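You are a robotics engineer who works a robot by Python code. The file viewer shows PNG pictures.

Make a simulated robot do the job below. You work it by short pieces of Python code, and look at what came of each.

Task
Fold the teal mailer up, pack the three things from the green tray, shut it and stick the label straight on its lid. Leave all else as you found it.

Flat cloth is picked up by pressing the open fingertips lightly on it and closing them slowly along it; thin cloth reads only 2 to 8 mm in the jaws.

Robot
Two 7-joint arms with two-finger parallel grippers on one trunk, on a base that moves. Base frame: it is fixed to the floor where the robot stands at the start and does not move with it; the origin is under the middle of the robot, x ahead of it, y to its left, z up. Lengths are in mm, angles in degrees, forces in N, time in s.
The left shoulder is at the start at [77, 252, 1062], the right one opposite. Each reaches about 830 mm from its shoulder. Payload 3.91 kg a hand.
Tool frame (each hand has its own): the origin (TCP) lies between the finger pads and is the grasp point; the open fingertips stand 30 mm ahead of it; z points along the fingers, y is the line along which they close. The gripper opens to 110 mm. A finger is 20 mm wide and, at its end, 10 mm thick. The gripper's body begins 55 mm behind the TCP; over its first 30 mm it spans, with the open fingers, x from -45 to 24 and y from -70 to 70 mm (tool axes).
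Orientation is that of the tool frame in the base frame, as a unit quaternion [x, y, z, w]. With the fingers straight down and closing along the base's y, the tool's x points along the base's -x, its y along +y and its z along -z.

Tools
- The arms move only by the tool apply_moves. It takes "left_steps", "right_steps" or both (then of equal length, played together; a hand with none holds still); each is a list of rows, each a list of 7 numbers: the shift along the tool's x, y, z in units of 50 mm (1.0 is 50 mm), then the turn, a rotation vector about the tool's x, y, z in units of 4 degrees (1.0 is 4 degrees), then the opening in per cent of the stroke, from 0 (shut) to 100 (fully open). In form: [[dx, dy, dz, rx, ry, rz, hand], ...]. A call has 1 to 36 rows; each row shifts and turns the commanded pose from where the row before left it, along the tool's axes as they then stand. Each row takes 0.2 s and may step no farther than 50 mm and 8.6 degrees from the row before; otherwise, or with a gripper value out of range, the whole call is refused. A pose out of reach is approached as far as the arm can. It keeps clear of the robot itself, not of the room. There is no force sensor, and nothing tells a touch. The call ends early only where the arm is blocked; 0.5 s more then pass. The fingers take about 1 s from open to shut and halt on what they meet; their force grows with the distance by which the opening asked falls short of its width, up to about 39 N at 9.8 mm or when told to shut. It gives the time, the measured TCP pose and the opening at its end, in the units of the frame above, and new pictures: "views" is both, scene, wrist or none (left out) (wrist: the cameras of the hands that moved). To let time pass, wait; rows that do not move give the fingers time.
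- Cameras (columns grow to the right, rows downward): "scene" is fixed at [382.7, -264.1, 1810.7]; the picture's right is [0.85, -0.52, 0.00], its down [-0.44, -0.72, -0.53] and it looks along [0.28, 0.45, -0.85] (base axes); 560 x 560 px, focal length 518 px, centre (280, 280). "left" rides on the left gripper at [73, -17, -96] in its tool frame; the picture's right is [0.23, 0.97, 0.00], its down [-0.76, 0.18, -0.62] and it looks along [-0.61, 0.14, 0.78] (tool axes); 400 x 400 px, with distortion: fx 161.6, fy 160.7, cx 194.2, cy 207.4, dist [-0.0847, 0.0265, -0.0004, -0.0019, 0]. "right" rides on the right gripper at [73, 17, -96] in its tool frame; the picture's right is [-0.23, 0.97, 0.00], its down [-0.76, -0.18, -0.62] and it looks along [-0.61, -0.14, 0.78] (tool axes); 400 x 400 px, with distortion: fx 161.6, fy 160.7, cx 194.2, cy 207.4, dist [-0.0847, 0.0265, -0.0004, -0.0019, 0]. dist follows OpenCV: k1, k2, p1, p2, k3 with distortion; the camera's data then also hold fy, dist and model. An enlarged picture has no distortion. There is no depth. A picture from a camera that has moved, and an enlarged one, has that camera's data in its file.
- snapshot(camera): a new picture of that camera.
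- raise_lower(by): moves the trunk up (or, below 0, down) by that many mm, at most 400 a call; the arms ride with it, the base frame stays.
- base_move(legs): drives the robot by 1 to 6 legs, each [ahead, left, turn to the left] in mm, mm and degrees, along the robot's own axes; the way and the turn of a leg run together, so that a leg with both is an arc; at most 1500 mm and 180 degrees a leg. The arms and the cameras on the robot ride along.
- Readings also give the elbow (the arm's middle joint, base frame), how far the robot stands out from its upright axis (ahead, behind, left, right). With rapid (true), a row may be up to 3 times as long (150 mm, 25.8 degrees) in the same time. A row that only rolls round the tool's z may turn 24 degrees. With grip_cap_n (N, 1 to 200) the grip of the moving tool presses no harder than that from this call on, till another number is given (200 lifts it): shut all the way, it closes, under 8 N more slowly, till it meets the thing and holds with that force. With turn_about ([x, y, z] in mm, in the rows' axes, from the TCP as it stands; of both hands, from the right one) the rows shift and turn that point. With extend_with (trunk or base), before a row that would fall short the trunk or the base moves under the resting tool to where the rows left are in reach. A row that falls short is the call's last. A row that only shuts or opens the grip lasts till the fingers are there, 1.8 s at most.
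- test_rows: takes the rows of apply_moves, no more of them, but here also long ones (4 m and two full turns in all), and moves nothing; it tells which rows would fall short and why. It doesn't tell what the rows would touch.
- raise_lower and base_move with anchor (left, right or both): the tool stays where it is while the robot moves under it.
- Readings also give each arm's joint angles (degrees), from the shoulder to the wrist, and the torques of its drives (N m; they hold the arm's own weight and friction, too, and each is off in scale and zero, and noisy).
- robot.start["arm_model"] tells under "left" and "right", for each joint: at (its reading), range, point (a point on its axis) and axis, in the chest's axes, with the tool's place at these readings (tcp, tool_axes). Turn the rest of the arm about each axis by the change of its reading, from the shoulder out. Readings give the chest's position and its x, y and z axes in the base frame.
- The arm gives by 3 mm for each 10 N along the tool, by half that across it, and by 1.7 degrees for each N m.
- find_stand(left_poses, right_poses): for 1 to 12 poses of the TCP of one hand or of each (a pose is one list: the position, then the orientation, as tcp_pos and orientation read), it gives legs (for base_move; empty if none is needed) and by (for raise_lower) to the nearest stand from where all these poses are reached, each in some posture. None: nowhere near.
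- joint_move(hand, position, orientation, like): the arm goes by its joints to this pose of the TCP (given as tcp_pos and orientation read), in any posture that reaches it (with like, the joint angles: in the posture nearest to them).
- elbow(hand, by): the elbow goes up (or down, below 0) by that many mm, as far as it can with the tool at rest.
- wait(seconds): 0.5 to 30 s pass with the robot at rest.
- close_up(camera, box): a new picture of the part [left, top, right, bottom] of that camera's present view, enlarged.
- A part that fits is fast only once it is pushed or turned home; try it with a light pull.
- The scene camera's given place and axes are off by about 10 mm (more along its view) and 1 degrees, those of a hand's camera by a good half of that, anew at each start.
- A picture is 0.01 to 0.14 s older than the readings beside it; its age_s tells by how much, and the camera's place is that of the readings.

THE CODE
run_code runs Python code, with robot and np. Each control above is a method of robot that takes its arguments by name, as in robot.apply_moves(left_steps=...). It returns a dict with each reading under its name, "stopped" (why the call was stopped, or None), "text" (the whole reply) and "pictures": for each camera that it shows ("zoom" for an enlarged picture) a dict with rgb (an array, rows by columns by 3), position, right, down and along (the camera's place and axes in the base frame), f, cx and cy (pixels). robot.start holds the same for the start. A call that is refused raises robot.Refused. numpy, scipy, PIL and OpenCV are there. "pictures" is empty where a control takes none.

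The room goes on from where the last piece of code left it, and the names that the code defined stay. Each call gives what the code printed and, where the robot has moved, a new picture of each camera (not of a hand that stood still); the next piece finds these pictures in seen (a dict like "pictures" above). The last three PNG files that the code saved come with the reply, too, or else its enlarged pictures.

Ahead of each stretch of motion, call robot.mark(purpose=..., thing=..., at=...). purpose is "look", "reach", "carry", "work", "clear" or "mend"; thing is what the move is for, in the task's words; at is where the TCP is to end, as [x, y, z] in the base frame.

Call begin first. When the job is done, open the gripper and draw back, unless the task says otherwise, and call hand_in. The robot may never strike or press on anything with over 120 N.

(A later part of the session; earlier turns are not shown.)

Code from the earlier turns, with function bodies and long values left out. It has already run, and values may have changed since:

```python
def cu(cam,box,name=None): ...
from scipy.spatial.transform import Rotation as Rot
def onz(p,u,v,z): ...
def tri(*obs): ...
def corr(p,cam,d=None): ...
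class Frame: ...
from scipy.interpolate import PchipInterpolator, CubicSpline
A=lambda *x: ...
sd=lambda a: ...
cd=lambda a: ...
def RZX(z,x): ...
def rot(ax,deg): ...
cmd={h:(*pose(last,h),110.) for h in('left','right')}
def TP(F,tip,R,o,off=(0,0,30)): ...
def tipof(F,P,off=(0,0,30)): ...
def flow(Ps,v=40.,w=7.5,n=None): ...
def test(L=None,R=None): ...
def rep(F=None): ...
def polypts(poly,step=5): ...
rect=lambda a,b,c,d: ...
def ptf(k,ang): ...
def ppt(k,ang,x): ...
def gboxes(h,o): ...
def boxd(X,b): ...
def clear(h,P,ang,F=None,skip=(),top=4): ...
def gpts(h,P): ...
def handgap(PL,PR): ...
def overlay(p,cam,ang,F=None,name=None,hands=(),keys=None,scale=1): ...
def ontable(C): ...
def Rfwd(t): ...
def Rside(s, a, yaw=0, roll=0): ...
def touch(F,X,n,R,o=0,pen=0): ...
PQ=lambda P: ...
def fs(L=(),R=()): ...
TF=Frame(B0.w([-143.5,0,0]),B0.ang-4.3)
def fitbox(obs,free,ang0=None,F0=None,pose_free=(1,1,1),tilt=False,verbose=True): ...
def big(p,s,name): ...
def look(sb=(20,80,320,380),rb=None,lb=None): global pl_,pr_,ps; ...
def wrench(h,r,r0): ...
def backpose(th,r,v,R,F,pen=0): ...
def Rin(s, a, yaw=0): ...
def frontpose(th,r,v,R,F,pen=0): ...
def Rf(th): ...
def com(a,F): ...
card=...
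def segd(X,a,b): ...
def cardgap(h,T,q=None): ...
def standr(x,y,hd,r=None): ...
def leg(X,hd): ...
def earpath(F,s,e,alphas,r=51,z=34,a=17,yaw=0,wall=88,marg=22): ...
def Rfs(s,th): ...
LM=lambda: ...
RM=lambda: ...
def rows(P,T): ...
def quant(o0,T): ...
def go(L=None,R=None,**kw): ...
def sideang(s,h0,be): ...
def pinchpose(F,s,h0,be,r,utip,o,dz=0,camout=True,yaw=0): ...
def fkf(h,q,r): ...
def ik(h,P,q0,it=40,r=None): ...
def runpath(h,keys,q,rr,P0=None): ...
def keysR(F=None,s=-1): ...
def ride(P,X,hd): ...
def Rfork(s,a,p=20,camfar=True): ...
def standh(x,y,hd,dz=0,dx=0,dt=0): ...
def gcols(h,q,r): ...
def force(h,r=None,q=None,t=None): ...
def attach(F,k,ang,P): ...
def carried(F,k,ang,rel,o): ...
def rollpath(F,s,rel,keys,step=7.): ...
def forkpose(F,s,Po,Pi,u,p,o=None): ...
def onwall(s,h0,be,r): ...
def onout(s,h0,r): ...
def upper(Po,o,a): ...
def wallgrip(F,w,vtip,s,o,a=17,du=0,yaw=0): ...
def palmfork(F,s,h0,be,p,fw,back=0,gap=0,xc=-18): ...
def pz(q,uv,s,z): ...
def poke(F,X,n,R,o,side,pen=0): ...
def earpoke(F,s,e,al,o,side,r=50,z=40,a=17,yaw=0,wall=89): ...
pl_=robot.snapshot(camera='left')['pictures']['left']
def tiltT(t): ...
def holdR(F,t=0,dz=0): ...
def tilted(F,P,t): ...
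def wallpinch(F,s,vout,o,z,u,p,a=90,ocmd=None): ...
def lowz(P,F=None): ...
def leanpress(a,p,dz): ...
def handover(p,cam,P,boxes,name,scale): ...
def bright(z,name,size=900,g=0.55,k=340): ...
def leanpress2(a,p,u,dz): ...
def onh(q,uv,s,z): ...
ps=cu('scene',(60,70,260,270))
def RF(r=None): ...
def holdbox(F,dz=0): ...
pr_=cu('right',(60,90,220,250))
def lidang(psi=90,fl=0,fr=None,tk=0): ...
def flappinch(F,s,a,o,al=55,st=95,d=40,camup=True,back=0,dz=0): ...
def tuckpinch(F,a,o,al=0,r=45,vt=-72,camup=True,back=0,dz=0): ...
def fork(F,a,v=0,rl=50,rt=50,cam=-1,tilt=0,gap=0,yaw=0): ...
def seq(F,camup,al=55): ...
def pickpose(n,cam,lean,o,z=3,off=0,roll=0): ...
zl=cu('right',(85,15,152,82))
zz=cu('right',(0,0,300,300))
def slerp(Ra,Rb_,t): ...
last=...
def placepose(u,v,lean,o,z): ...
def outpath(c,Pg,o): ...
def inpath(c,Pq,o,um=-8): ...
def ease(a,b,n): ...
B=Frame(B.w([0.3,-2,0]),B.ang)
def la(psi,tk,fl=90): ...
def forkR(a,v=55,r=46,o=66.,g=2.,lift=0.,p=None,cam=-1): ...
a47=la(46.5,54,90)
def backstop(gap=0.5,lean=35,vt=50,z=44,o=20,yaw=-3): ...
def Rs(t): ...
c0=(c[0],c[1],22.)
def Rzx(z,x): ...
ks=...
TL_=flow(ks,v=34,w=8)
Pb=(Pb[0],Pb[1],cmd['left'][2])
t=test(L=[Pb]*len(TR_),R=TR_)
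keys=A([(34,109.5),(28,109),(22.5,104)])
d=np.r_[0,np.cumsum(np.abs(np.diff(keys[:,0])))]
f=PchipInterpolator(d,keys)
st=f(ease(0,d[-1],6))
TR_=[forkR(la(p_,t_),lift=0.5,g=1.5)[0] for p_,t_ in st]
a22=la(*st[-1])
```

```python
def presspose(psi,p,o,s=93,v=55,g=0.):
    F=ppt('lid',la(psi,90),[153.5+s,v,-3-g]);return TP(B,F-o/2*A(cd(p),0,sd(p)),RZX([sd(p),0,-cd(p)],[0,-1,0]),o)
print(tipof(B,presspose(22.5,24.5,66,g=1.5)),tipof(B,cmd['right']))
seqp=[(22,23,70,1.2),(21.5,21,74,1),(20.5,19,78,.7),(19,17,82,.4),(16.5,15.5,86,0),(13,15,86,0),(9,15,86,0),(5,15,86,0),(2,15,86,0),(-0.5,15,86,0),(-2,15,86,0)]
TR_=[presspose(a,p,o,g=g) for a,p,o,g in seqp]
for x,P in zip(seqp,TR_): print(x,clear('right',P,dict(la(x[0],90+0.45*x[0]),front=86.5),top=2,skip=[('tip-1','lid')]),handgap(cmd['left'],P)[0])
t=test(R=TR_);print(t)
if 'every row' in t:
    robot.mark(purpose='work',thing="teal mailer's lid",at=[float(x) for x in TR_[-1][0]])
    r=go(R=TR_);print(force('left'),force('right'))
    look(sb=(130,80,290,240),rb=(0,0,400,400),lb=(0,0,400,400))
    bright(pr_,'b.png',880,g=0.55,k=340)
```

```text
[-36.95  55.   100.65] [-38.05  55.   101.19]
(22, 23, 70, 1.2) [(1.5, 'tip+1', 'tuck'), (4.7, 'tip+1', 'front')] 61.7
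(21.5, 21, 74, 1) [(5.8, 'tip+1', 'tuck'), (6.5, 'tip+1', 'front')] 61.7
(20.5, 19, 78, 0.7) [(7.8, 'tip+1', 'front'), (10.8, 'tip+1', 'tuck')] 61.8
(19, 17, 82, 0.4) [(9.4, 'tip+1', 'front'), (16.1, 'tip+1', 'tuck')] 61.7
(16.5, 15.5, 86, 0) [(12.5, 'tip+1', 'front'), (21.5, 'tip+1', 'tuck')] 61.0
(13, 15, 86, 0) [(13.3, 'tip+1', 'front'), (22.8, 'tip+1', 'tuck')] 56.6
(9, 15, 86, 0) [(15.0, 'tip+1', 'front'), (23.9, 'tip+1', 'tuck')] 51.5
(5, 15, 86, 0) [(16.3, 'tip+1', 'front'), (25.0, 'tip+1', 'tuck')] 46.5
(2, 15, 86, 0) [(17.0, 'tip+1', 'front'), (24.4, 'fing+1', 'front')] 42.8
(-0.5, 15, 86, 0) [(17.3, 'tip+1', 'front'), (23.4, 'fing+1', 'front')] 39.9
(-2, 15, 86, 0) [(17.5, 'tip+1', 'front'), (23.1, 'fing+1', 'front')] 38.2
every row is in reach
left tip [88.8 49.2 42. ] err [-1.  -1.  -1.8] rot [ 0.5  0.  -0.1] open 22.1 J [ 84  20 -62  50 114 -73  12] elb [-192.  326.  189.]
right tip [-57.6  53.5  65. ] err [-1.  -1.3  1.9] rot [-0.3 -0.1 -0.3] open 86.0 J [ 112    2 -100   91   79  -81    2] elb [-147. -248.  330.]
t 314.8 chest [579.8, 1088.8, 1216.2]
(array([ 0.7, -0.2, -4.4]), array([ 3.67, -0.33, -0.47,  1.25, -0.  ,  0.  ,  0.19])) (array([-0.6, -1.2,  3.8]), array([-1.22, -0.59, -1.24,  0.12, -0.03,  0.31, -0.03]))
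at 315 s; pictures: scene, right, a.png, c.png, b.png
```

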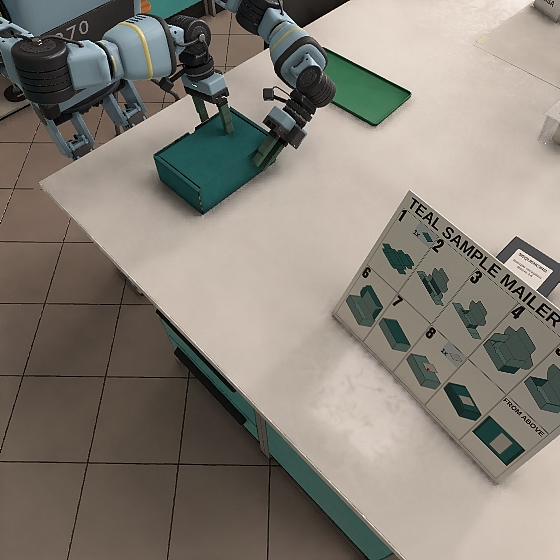

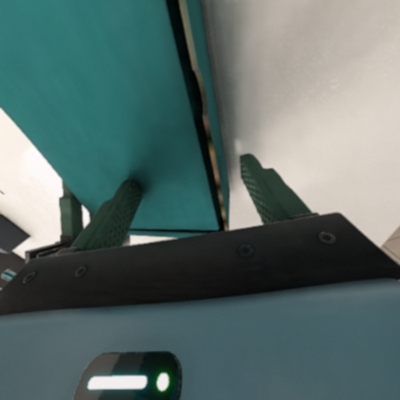

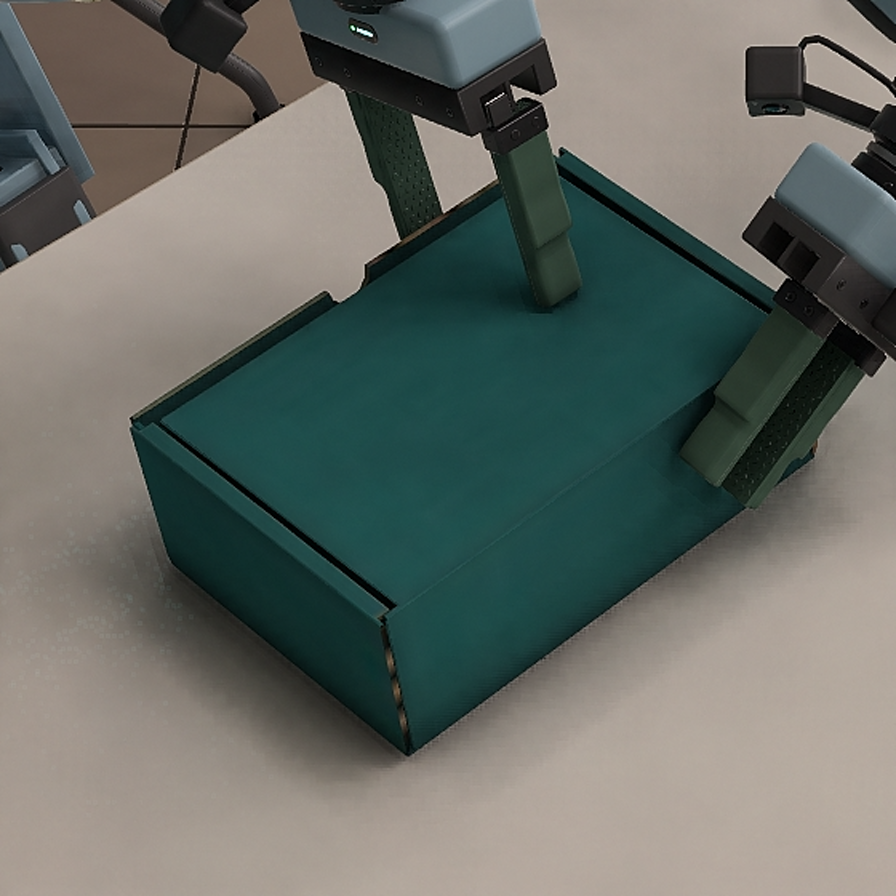

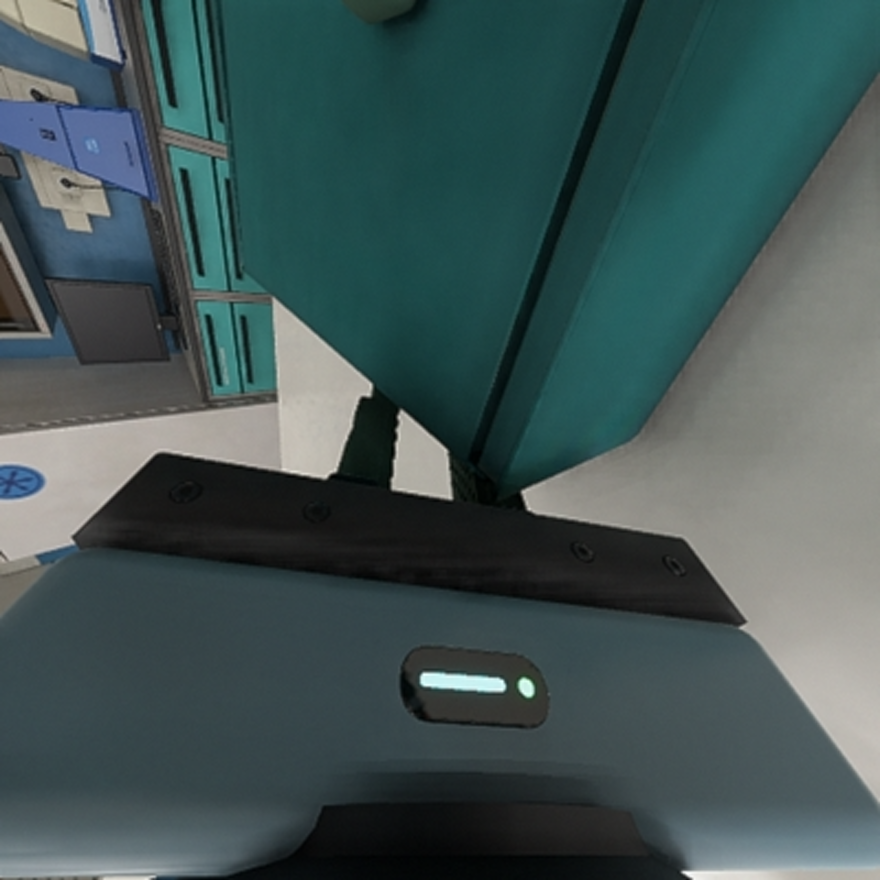

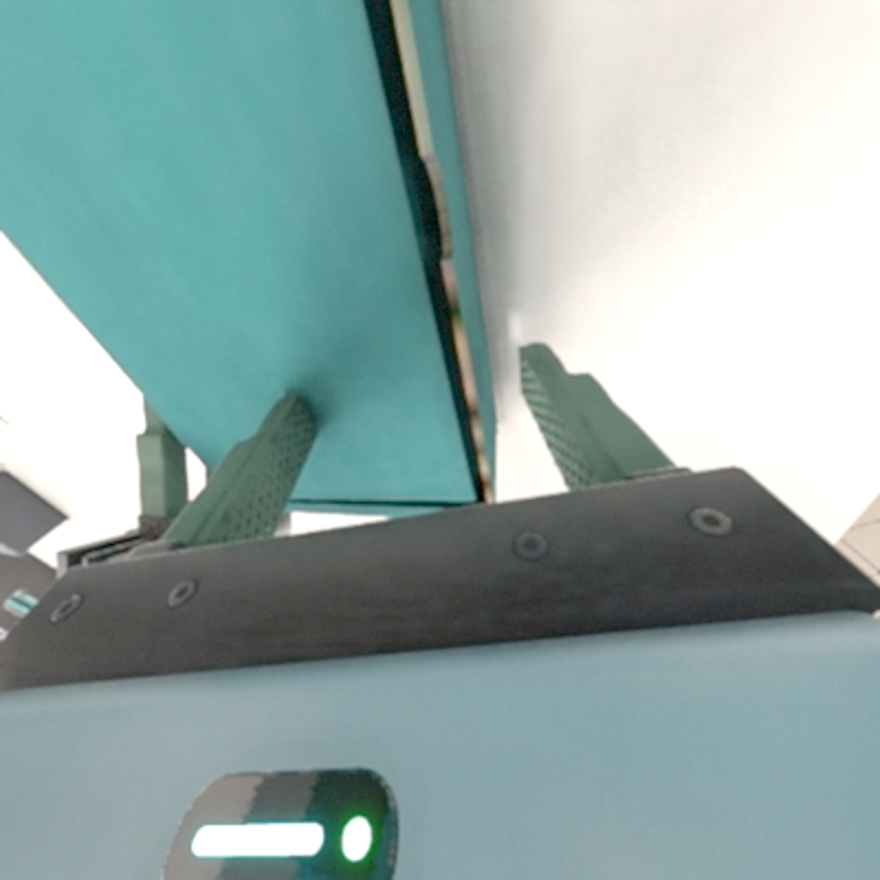

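```python
P1=presspose(-3.4,15,86);up=TP(B,tipof(B,P1)+A(-6,-10,62),B.R.inv()*P1[1],86)
robot.mark(purpose='work',thing="teal mailer's lid",at=[float(x) for x in P1[0]])
r=go(R=[P1,P1]);print(force('right'))
zA=cu('scene',(145,100,285,240))
robot.mark(purpose='clear',thing="teal mailer's lid",at=[float(x) for x in up[0]])
r=go(R=flow([P1,(P1[0]+A(0,0,14),P1[1],86.),up],v=18))
zB=cu('scene',(145,100,285,240));big(zA,1.6,'a.png');big(zB,1.6,'b.png')
pr_=cu('right',(0,0,400,400));bright(pr_,'c.png',880)
```

```text
left tip [88.5 49.2 42.2] err [-1.3 -0.9 -1.6] rot [ 0.5  0.  -0.1] open 22.1 J [ 84  20 -62  50 114 -73  12] elb [-191.  327.  190.]
right tip [-57.7  54.2  64.2] err [-1.3 -0.6  3.3] rot [-0.3 -0.4 -0.2] open 86.0 J [ 112    2 -100   91   79  -80    2] elb [-150. -249.  326.]
t 315.3 chest [579.7, 1089.3, 1216.3]
(array([-1.8,  0.1,  7.9]), array([-2.96,  0.69, -2.69, -0.02,  0.02,  0.39, -0.07]))
left tip [88.8 49.3 41.8] err [-1.  -0.9 -2. ] rot [ 0.5  0.  -0.1] open 22.1 J [ 84  20 -62  50 114 -73  11] elb [-191.  327.  190.]
right tip [-62.7  44.1 123.1] err [-0.  -0.8  0.3] rot [-0.3  0.1 -0.1] open 85.6 J [118   4 -96  94  84 -85   1] elb [-150. -261.  364.]
t 316.8 chest [579.4, 1088.3, 1216.5]
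at 317 s; pictures: scene, right, a.png, b.png, c.png
```

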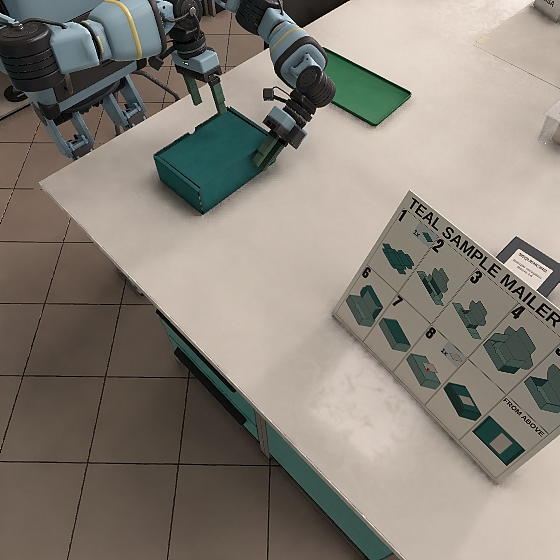

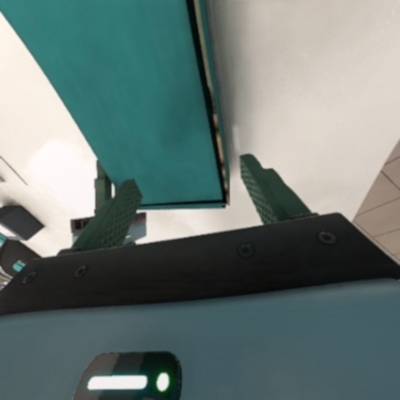

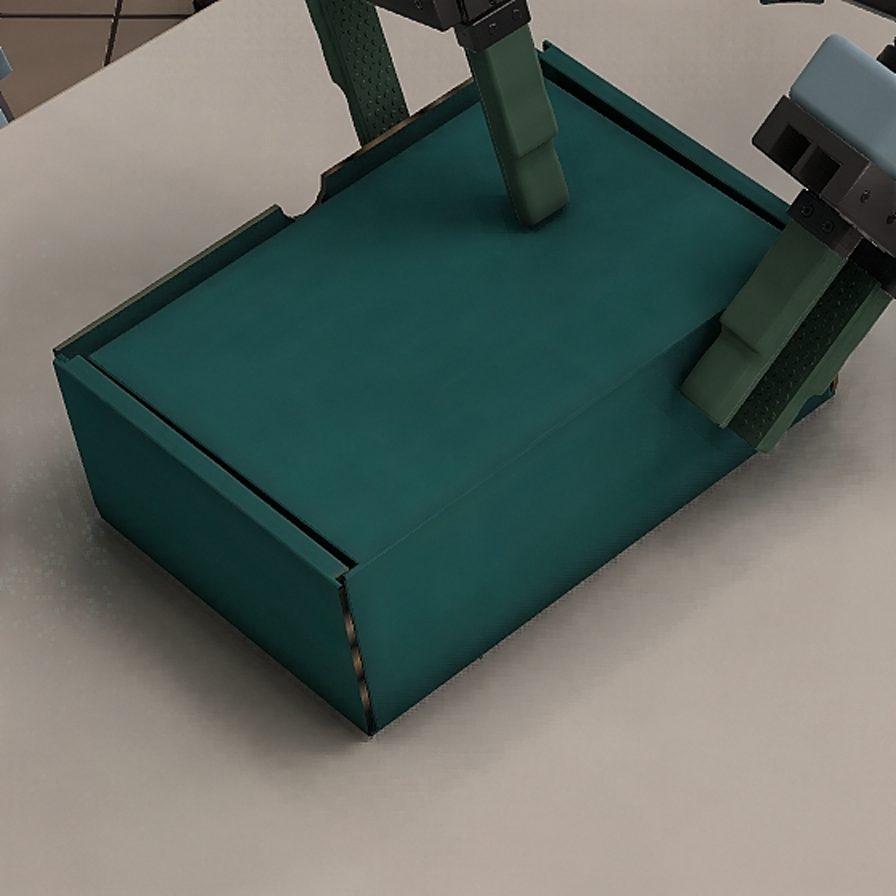

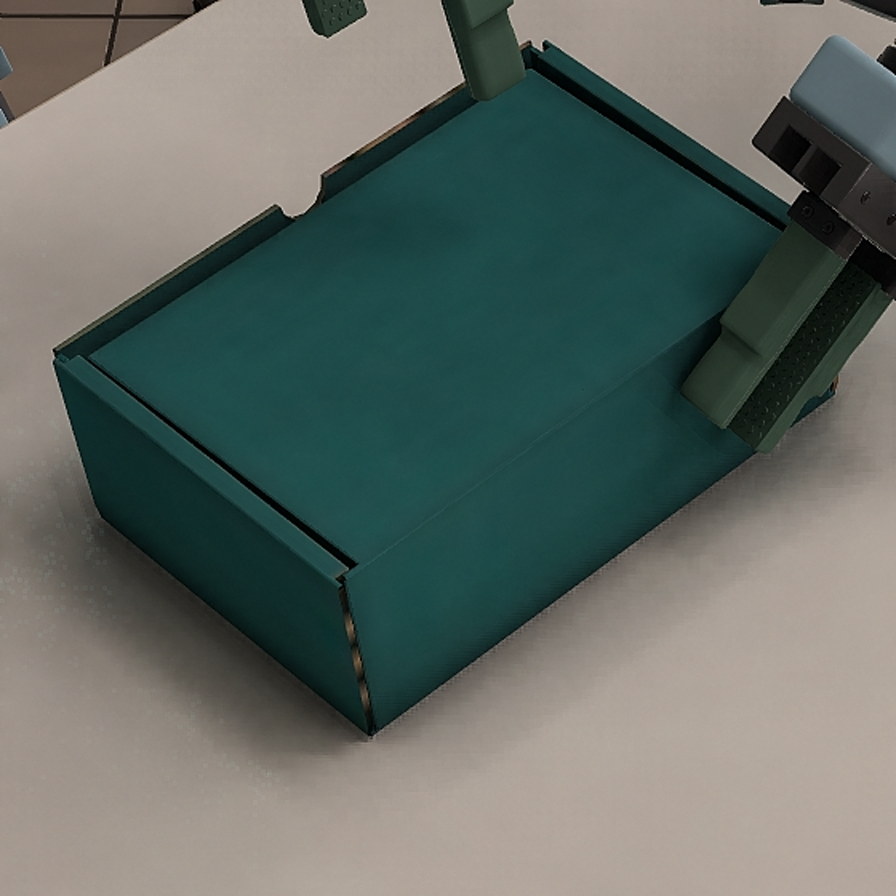

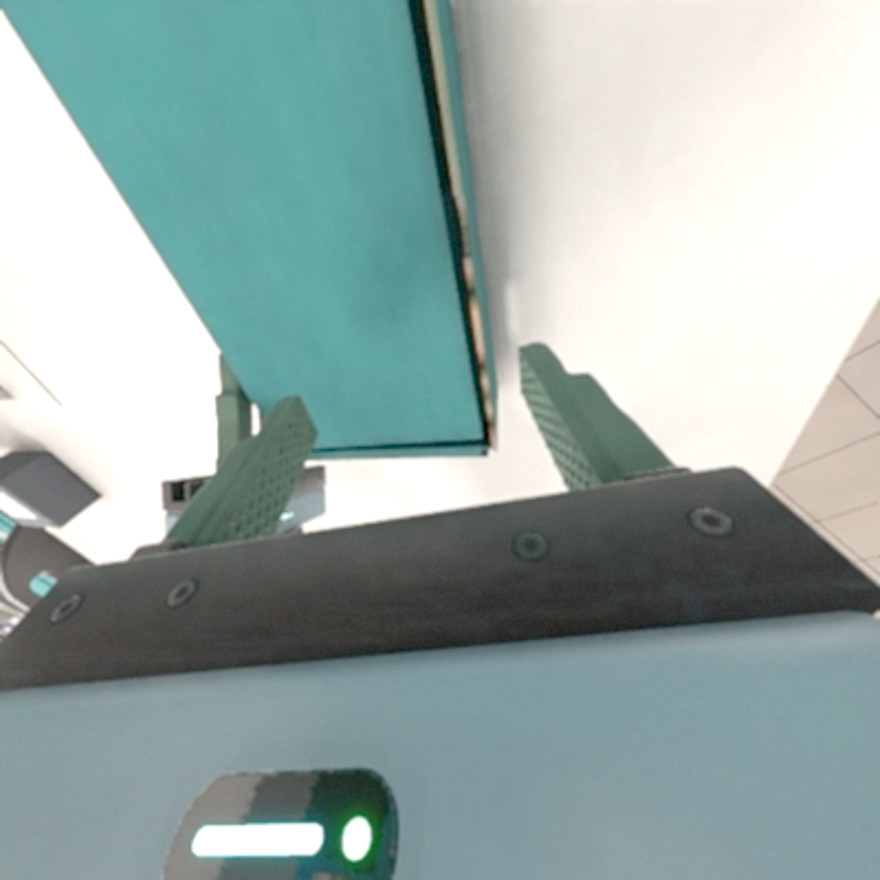

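```python
zs=cu('scene',(470,220,560,310));qs=corr(zs,'scene');qz=corr(zl,'right')
print(zs['rgb'].shape,TF.l(A(zl['position'])))
LP={}
for n,a,b in(('label far-left',(484,286),(301,484)),('label far-right',(826,508),(391,311)),('stand far-left top',(460,160),(212,540))):
    X,e=tri((qs,a[0]/1.6,a[1]/1.6),(qz,b[0]/2.5,b[1]/2.5));LP[n]=X;print(n,TF.l(X).round(1),e)
zlab=(LP['label far-left'][2]+LP['label far-right'][2])/2
for n,a in(('left edge',(336,442)),('right edge',(660,699))): print(n,TF.l(onz(qs,a[0]/1.6,a[1]/1.6,zlab)).round(1))
for n,b in(('left edge at bar',(530,476)),('left edge last seen',(630,473)),('bar end',(535,508)),('stand near-left top',(510,527)),('stand far-right top',(348,281))): print(n,TF.l(onz(qz,b[0]/2.5,b[1]/2.5,zlab)).round(1))
for n,b in(('foot far-left',(372,812)),('foot near-left',(652,810))): print(n,TF.l(onz(qz,b[0]/2.5,b[1]/2.5,900)).round(1))
z=cu('right',(0,180,100,280));bright(z,'a.png',900)
z3=cu('left',(0,0,400,400));bright(z3,'b.png',900)
print(TF.l(card).min(0),TF.l(card).max(0))
```

```text
(560, 560, 3) [-57.76 113.19 459.  ]
label far-left [ 577.4 -588.1   76.3] [0.8, 0.8]
label far-right [ 577.7 -663.    76.9] [0.9, 0.9]
stand far-left top [ 601.7 -567.5   75.2] [0.3, 0.3]
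left edge [ 522.9 -589.1   76.6]
right edge [ 515.8 -664.3   76.6]
left edge at bar [ 497.6 -587.9   76.6]
left edge last seen [ 463.7 -587.5   76.6]
bar end [ 490.2 -574.3   76.6]
stand near-left top [ 495.5 -566.6   76.6]
stand far-right top [ 602.9 -680.2   76.6]
foot far-left [ 613.  -577.1   -3. ]
foot near-left [ 504.3 -578.1   -3. ]
[ 216.   -671.06   -3.  ] [ 391.38 -410.24  260.  ]
at 317 s; pictures: a.png, b.png
```

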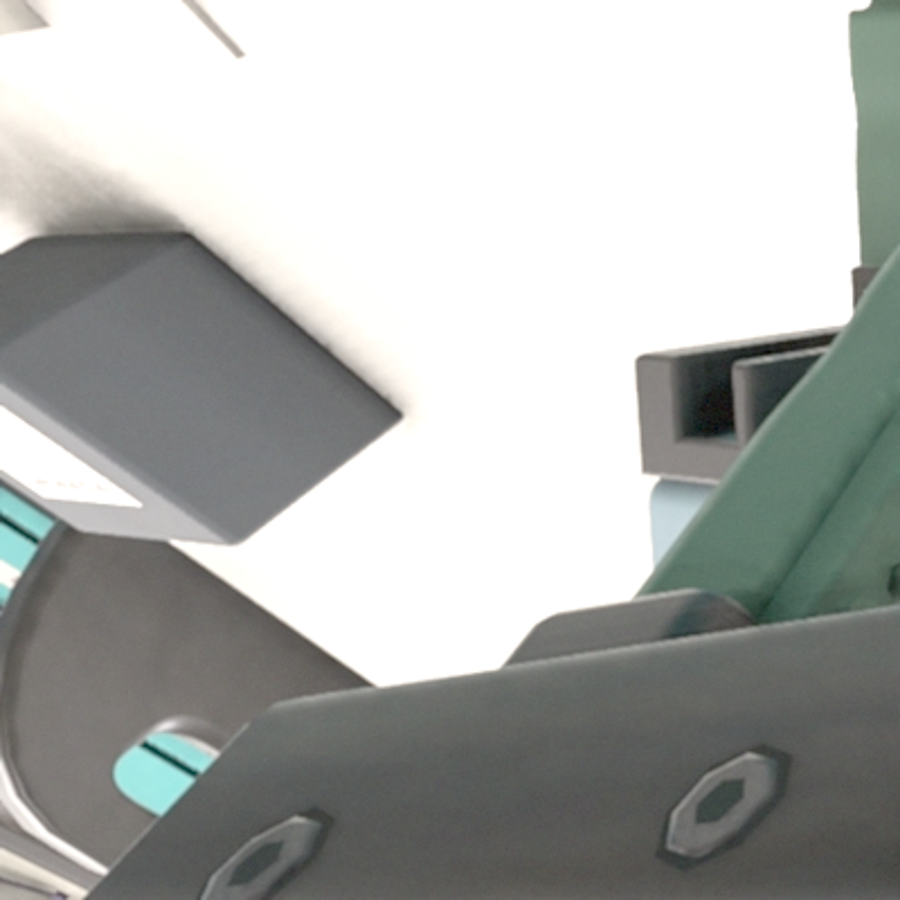

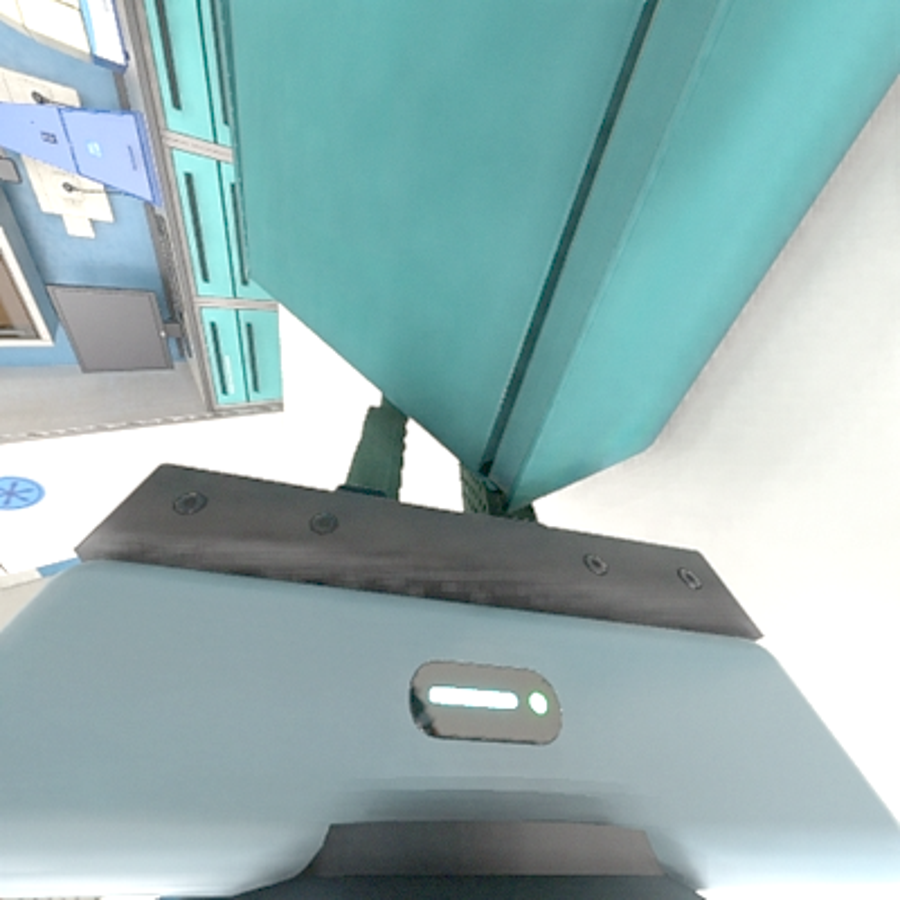

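```python
print(pr_['f'],pr_['cx'],pr_['cy'],zz['f'],zz['cx'],zz['cy'])
# camera pose of the earlier high view
Pk=(None,Frame(A(0,0,0.),-75.1).R*rot([0,0,1],20)*Rfork(-1,90,55))
Rnow=RM()[1];qh=dict(pr_);qh['position']=A(zl['position'])
for k in('right','down','along'): qh[k]=Pk[1].apply(Rnow.inv().apply(A(pr_[k])))
qh=corr(qh,'right')
for n,uv,z in(('table corner',(558,13),900),('thing at right, top corner',(870,178),900),('same at z750',(870,178),750),('same',(878,320),900),('far cabinets foot',(560,12),0),('far cabinets foot',(740,3),0),('dark thing top right',(866,50),0),('floor right edge',(878,400),0),('floor right edge',(878,100),0)):
    print(n,TF.l(onz(qh,uv[0]/2.2,uv[1]/2.2,z)).round(0))
def Rpinch(F=None,roll=0,pitch=0): return rot([0,1,0],roll)*rot([1,0,0],-pitch)*RZX([0,1,0],[1,0,0])
Ppick=TP(TF,[472,-643,76.6],Rpinch(),24)
x0,y0,h0=last['robot x, y, heading']
for u,v,h in((-110,-1270,80),(-60,-1280,85),(-150,-1230,70),(0,-1290,90)):
    X=TF.w([u,v,0]);rr=standr(X[0],X[1],TF.ang+h)
    for back in(0,70):
        P=(Ppick[0]-back*Ppick[1].apply([0,0,1]),Ppick[1],24)
        qq,e,pts=ik('right',P,A([70,50,-50,70,90,-40,0]),80,rr);print(u,v,h,back,qq.round(0),round(e,1),'elbow',TF.l(pts[3]).round(0),'shoulder',TF.l(pts[1]).round(0))
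Pst=TP(B,[-48,-40,92],rot([0,1,0],10)*RZX([0,1,0],[1,0,0]),0)
Ppr=TP(B,[45,-20,78],rot([1,0,0],25)*RZX([0,0,-1],[1,0,0]),40)
for u,v,h in((-280,0,0),(-280,-100,15),(-300,-150,30)):
    X=TF.w([u,v,0]);rr=standr(X[0],X[1],TF.ang+h)
    qq,e,pts=ik('right',Pst,A([70,30,-70,90,0,-60,60]),80,rr);print(u,v,h,'R',qq.round(0),round(e,1),'elbow',TF.l(pts[3]).round(0))
    qq,e,pts=ik('left',Ppr,A([100,20,-80,80,70,-80,150]),80,rr);print('       L',qq.round(0),round(e,1),'elbow',TF.l(pts[3]).round(0))
print(handgap(Ppr,Pst))
```

```text
150.0 192.7 206.8 201.2 258.2 276.5
table corner [   7. -957.   -3.]
thing at right, top corner [-473. -505.   -3.]
same at z750 [-612. -713. -153.]
same [-471. -272.   -3.]
far cabinets foot [  134. -3119.  -903.]
far cabinets foot [ -809. -3005.  -903.]
dark thing top right [-1326. -2548.  -903.]
floor right edge [-1280.  -716.  -903.]
floor right edge [-1354. -2211.  -903.]
-110 -1270 80 0 [ 54.  47. -35.  63.   2.  11. -36.] 0.0 elbow [  399. -1158.   129.] shoulder [  142. -1276.   307.]
-110 -1270 80 70 [ 35.  52. -18.  80. -13.   8. -24.] 0.0 elbow [  409. -1233.   111.] shoulder [  142. -1276.   307.]
-60 -1280 85 0 [ 40.  47. -19.  76. -25.   3. -16.] 0.0 elbow [  436. -1169.   100.] shoulder [  191. -1264.   307.]
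-60 -1280 85 70 [ 22.  50.  -7.  91. -41.   0.   1.] 0.0 elbow [  449. -1240.    96.] shoulder [  191. -1264.   307.]
-150 -1230 70 0 [ 76.  43. -71.  50.  34.  23. -51.] 0.0 elbow [  369. -1136.   177.] shoulder [   97. -1279.   307.]
-150 -1230 70 70 [ 57.  53. -49.  70.  19.  16. -46.] 0.0 elbow [  386. -1220.   151.] shoulder [   97. -1279.   307.]
0 -1290 90 0 [ 33.  51. -20.  87. -49. -10.  12.] 0.0 elbow [  502. -1169.   106.] shoulder [  249. -1252.   307.]
0 -1290 90 70 [ 20.  66. -22. 101. -61. -24.  35.] 0.0 elbow [  548. -1220.   161.] shoulder [  249. -1252.   307.]
-280 0 0 R [ 82.  -3. -99.  83. -25. -90.  20.] 0.0 elbow [  53. -200.  158.]
       L [ 90.   8. -70.  81.  46. -93. 154.] 0.0 elbow [ 80. 274. 215.]
-280 -100 15 R [ 77.  -4. -90.  75. -30. -95.  16.] 0.0 elbow [  80. -205.  137.]
       L [101.   4. -86.  72.  62. -77. 145.] 0.0 elbow [ 14. 235. 272.]
-300 -150 30 R [  76.    5.  -84.   76.  -31. -100.   15.] 0.0 elbow [ 105. -204.  134.]
       L [102. -19. -84.  39.  68. -69. 120.] 0.1 elbow [-63. 124. 279.]
(0.2, 'body')
at 317 s; pictures: none, as the robot has not moved
```

```python
c=cmd['left'];Rb=RF();t0=tipof(B,c);Rc=B.R.inv()*c[1]
Ppark=TP(Rb,[480,200,170],RZX([0,-sd(22),-cd(22)],[0,1,0]),22.1)
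ks=[c,TP(B,t0+A(9,22,24),Rc,22.1),TP(B,[85,120,125],B.R.inv()*slerp(c[1],Ppark[1],0.3),22.1),Ppark]
TL_=flow([(k[0],k[1],c[2]) for k in ks],v=36,w=8);a0c=dict(la(-1.5,90),front=87)
print(len(TL_),min(clear('left',P,a0c,top=1)[0] for P in TL_),min(handgap(P,cmd['right']) for P in TL_),test(L=TL_))
# whole card, with its two struts
cb0,cb1=A(239,-410,-3),A(205,-815,-3);ct0,ct1=A(391,-423,260),A(357,-828,260)
cardT=[cb0+(cb1-cb0)*s+(ct0-cb0)*t for s in np.linspace(0,1,30) for t in np.linspace(0,1,20)]
for s in(0.2,0.8):
    b=cb0+(cb1-cb0)*s;e=b+A(176,-15,0);top=b+(ct0-cb0)*0.85
    cardT+=[e+(top-e)*t for t in np.linspace(0,1,20)]
cardT=A(cardT);card=TF.w(cardT)
WP=[(-500,90,-4),(-440,-900,40),(-110,-1270,80)]
def legs_for(WP,r=None):
    x,y,h=(r or last)['robot x, y, heading'];out=[];trace=[]
    for u,v,hd in WP:
        X=TF.w([u,v,0]);H=TF.ang+hd;dh=(H-h+180)%360-180;d=rot([0,0,1],-(h+dh/2)).apply([X[0]-x,X[1]-y,0])/np.sinc(np.radians(dh/2)/np.pi);lg=[float(d[0]),float(d[1]),float(dh)];out.append(lg)
        for s in np.linspace(0.125,1,8):
            dd=np.sinc(np.radians(dh*s)/2/np.pi)*s*rot([0,0,1],h+dh*s/2).apply([lg[0],lg[1],0]);trace.append((A(x,y,0)+dd,h+dh*s))
        x,y,h=X[0],X[1],H
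    return out,trace
lgs,trace=legs_for(WP);print(np.round(lgs))
for X,h in trace:
    p=TF.l(X);du=max(-p[0],0);dv=max(p[1]-335,-1000-p[1],0)
    f=lambda q:TF.l(ride((A(q),Rot.identity(),0),X,h)[0]).round(0)
    print(p[:2].round(0),round(h-TF.ang),'to table',round(np.hypot(du,dv)),'rear',TF.l(X-312*A(cd(h),sd(h),0))[:2].round(0),'L',f(Ppark[0]),'R',f(RM()[0]))
```

```text
15 (7.2, 'tip-1', 'back') (43.4, 'body2') every row is in reach
[[ -228. -1008.    84.]
 [ -255.  -984.    44.]
 [ -159.  -480.    40.]]
[179. 591.] -78 to table 256 rear [112. 896.] L [488. 167. 198.] R [333. 159. 152.]
[ 50. 580.] -67 to table 245 rear [-71. 867.] L [432. 220. 198.] R [280. 183. 152.]
[-74. 546.] -57 to table 223 rear [-246.  806.] L [366. 261. 198.] R [224. 198. 152.]
[-190.  489.] -46 to table 245 rear [-407.  714.] L [295. 290. 198.] R [167. 202. 152.]
[-294.  413.] -36 to table 304 rear [-548.  594.] L [219. 305. 198.] R [109. 195. 152.]
[-382.  318.] -25 to table 382 rear [-665.  450.] L [142. 307. 198.] R [ 54. 178. 152.]
[-452.  210.] -15 to table 452 rear [-754.  288.] L [ 66. 294. 198.] R [  3. 152. 152.]
[-500.   90.] -4 to table 500 rear [-811.  112.] L [ -6. 267. 198.] R [-42. 116. 152.]
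[-535.  -32.] 2 to table 535 rear [-846.  -40.] L [-60. 191. 198.] R [-82.  37. 152.]
[-557. -157.] 7 to table 557 rear [-867. -195.] L [-107.  111.  198.] R [-113.  -45.  152.]
[-568. -284.] 12 to table 568 rear [-872. -351.] L [-145.   26.  198.] R [-136. -129.  152.]
[-566. -411.] 18 to table 566 rear [-863. -507.] L [-175.  -62.  198.] R [-152. -215.  152.]
[-552. -537.] 24 to table 552 rear [-839. -662.] L [-197. -152.  198.] R [-159. -303.  152.]
[-527. -661.] 29 to table 527 rear [-800. -813.] L [-209. -244.  198.] R [-157. -391.  152.]
[-489. -783.] 34 to table 489 rear [-746. -960.] L [-213. -337.  198.] R [-147. -478.  152.]
[-440. -900.] 40 to table 440 rear [ -679. -1101.] L [-208. -430.  198.] R [-129. -564.  152.]
[-414. -958.] 45 to table 414 rear [ -635. -1178.] L [-224. -469.  198.] R [-133. -595.  152.]
[ -383. -1013.] 50 to table 383 rear [ -584. -1252.] L [-236. -509.  198.] R [-135. -627.  152.]
[ -348. -1065.] 55 to table 354 rear [ -527. -1321.] L [-245. -551.  198.] R [-134. -660.  152.]
[ -308. -1114.] 60 to table 328 rear [ -464. -1384.] L [-251. -593.  198.] R [-130. -691.  152.]
[ -264. -1159.] 65 to table 308 rear [ -395. -1442.] L [-252. -635.  198.] R [-124. -723.  152.]
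[ -216. -1201.] 70 to table 295 rear [ -322. -1494.] L [-250. -677.  198.] R [-114. -754.  152.]
[ -164. -1238.] 75 to table 289 rear [ -245. -1539.] L [-244. -719.  198.] R [-102. -784.  152.]
[ -110. -1270.] 80 to table 292 rear [ -164. -1577.] L [-235. -761.  198.] R [ -88. -812.  152.]
at 317 s; pictures: scene
```

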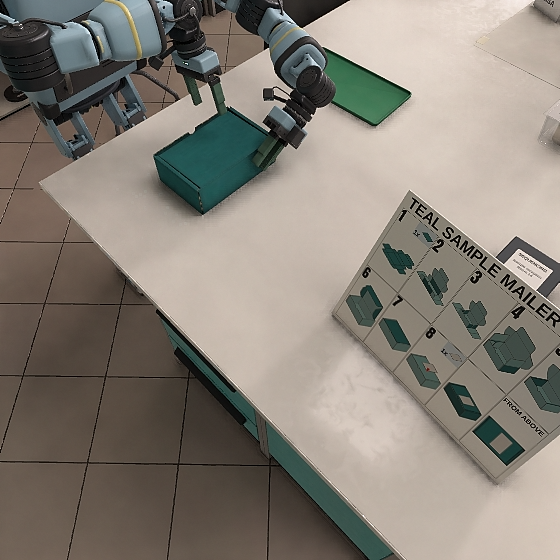

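```python
WP=[(-490,175,-6),(-420,-880,36),(-110,-1270,80)]
lgs,trace=legs_for(WP)
print([round(np.hypot(max(-TF.l(X)[0],0),max(TF.l(X)[1]-335,-1000-TF.l(X)[1],0))) for X,h in trace])
robot.mark(purpose='clear',thing='teal mailer',at=[float(x) for x in Ppark[0]])
r=go(L=TL_)
zB=cu('scene',(145,100,285,240));big(zB,1.6,'a.png')
robot.mark(purpose='reach',thing='label',at=[float(x) for x in Ppick[0]])
def drive(legs):
    global last
    r=robot.base_move(legs=legs);last=r;x,y,h=r['robot x, y, heading']
    print('stopped',r['stopped'],'|',[l for l in r['text'].split('\n') if 'short' in l or 'bump' in l],'at TF',TF.l(A(x,y,903))[:2].round(0),round(h-TF.ang,1),'t',r['clock'])
    cmd['left']=(*LM()[:2],cmd['left'][2]);cmd['right']=(*RM()[:2],cmd['right'][2]);return r
r=drive(legs_for(WP[:1])[0])
pl_=cu('left',(0,0,400,400));bright(pl_,'b.png',900);pr_=cu('right',(0,0,400,400));bright(pr_,'c.png',900)
```

```text
[262, 260, 242, 254, 298, 363, 434, 490, 524, 546, 556, 553, 538, 510, 471, 420, 399, 372, 344, 321, 302, 291, 287, 292]
left tip [-49.7 185.3 168.7] err [-1.5 -1.9 -1.2] rot [ 0.4 -0.1 -0.1] open 22.1 J [ 96  49 -63 103 100 -92 -36] elb [-258.  471.  271.]
right tip [-62.9  44.2 123.1] err [-0.2 -0.6  0.3] rot [-0.4  0.2 -0.1] open 85.6 J [118   4 -96  94  84 -85   1] elb [-150. -261.  364.]
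t 320.3 chest [579.4, 1088.5, 1216.6]
stopped None | ['cut short: leg 1'] at TF [-472.  189.] -6.0 t 328.6
at 329 s; pictures: scene, right, left, a.png, b.png, c.png
```

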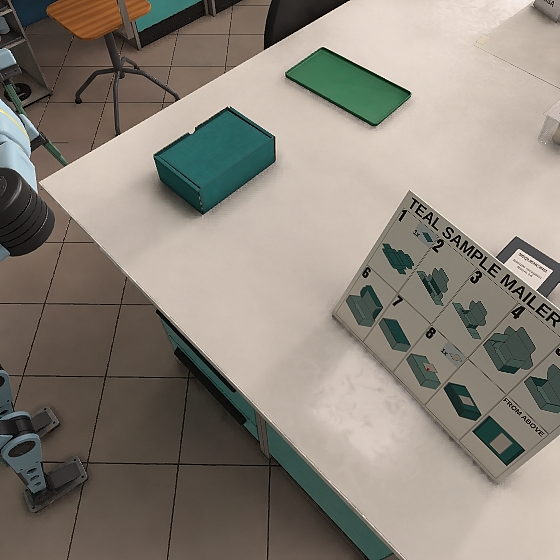

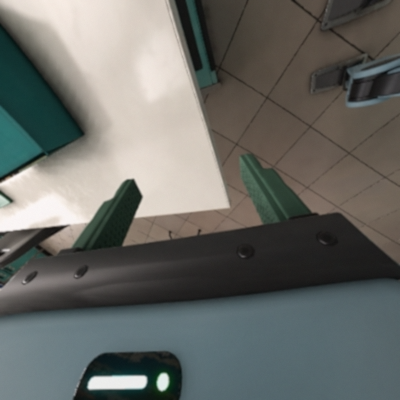

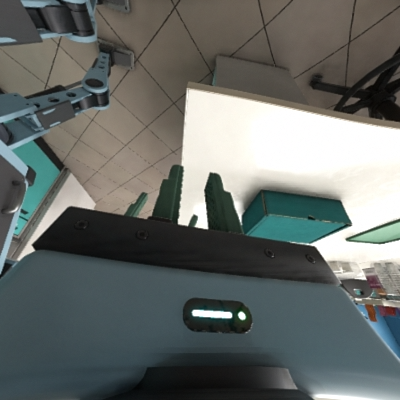

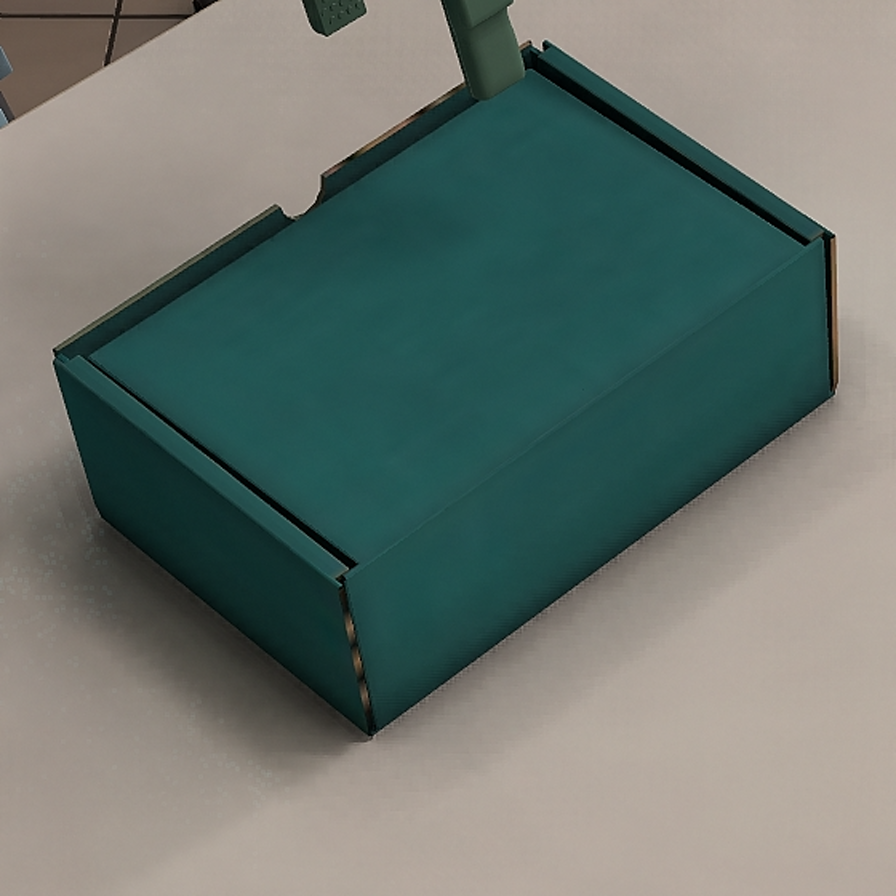

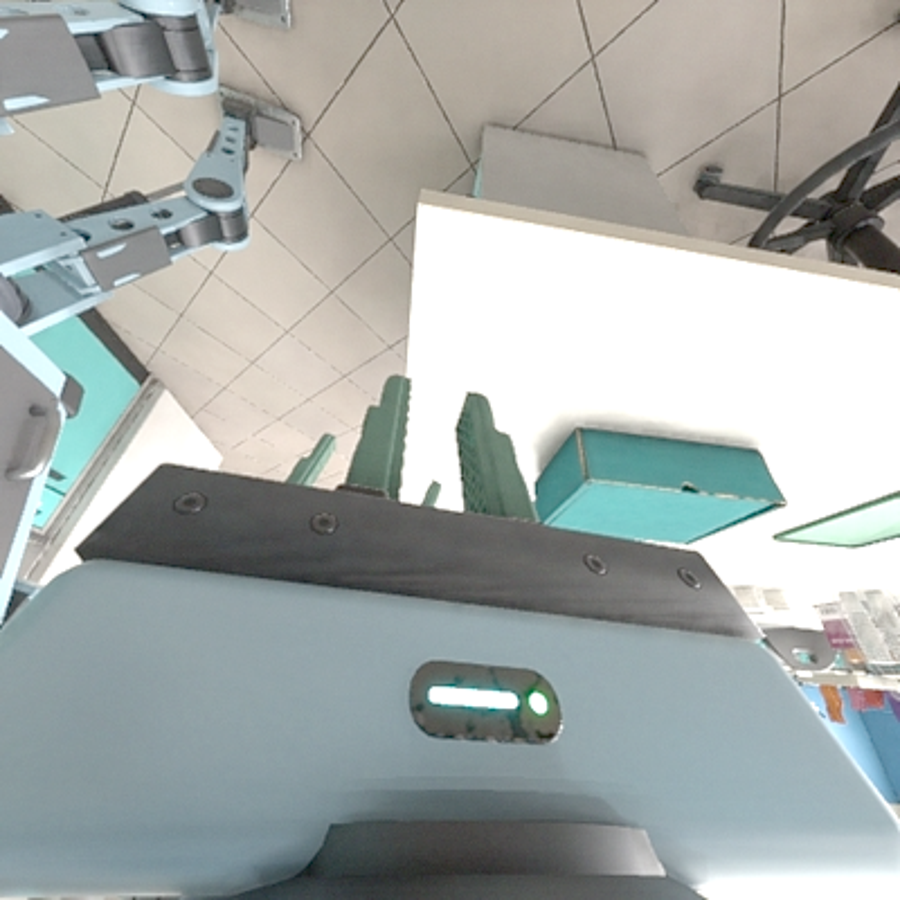

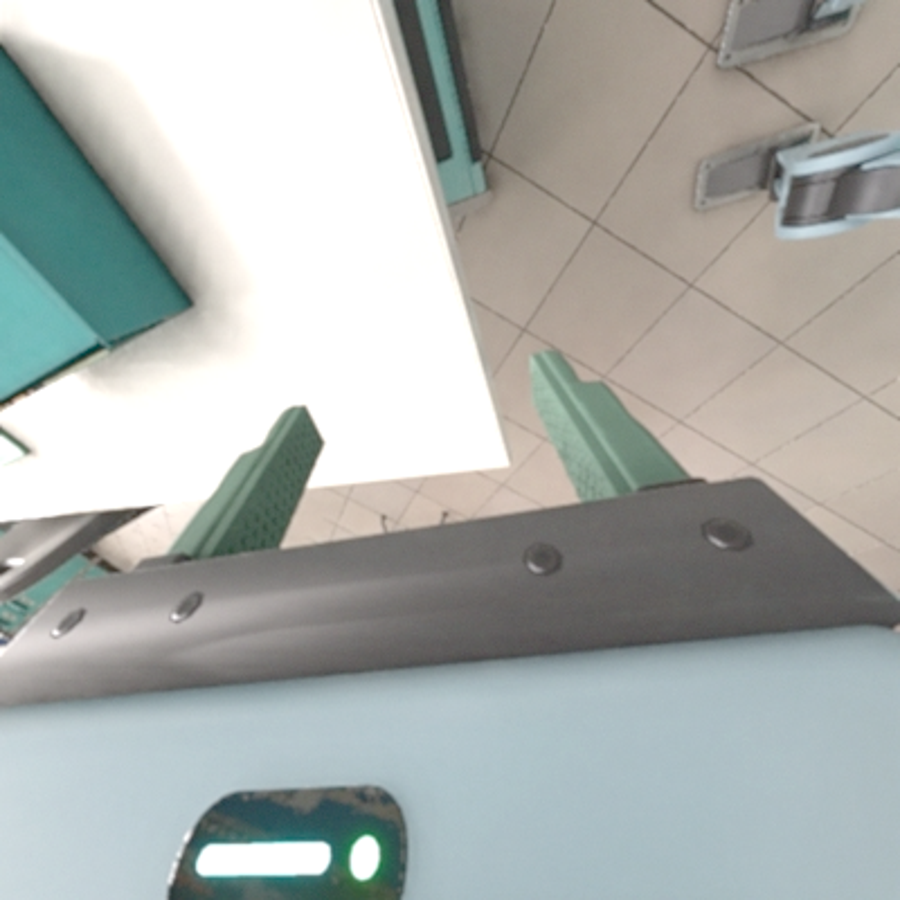

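```python
q=corr(pl_,'left')
W=[TF.l(onz(q,u/2.25,v/2.25,0)).round(0) for u,v in((222,458),(160,383),(150,375),(92,308))];print(W)
WP2=[(-420,-880,36),(-100,-1280,80)]
lgs,trace=legs_for(WP2);print(np.round(lgs),min(TF.l(X-320*A(cd(h),sd(h),0))[0] for X,h in trace))
if max(w[0] for w in W)<-1100:
    r=drive(lgs)
    pl_=cu('left',(0,0,400,400));bright(pl_,'b.png',900);pr_=cu('right',(0,0,400,400));bright(pr_,'c.png',900)
    rep(TF)
```

```text
[array([-1392., -1903.,  -903.]), array([-1386., -1095.,  -903.]), array([-1405., -1039.,  -903.]), array([-1411.,  -643.,  -903.])]
[[ -232. -1069.    42.]
 [ -174.  -495.    44.]] -860.4540994252685
stopped None | ['cut short: leg 1'] at TF [  -97. -1282.] 79.6 t 342.8
left tip [-200.4 -774.5  168.3] err [0. 0. 0.] rot [0. 0. 0.] open 22.1 J [ 96  49 -63 103 100 -92 -36] elb [-524. -924.  274.]
right tip [ -64.6 -815.2  122.9] err [0. 0. 0.] rot [0. 0. 0.] open 85.6 J [118   4 -96  94  84 -85   1] elb [ 215. -964.  361.]
t 342.8 chest [596.9, -776.9, 1216.5]
at 343 s; pictures: scene, right, left, b.png, c.png
```

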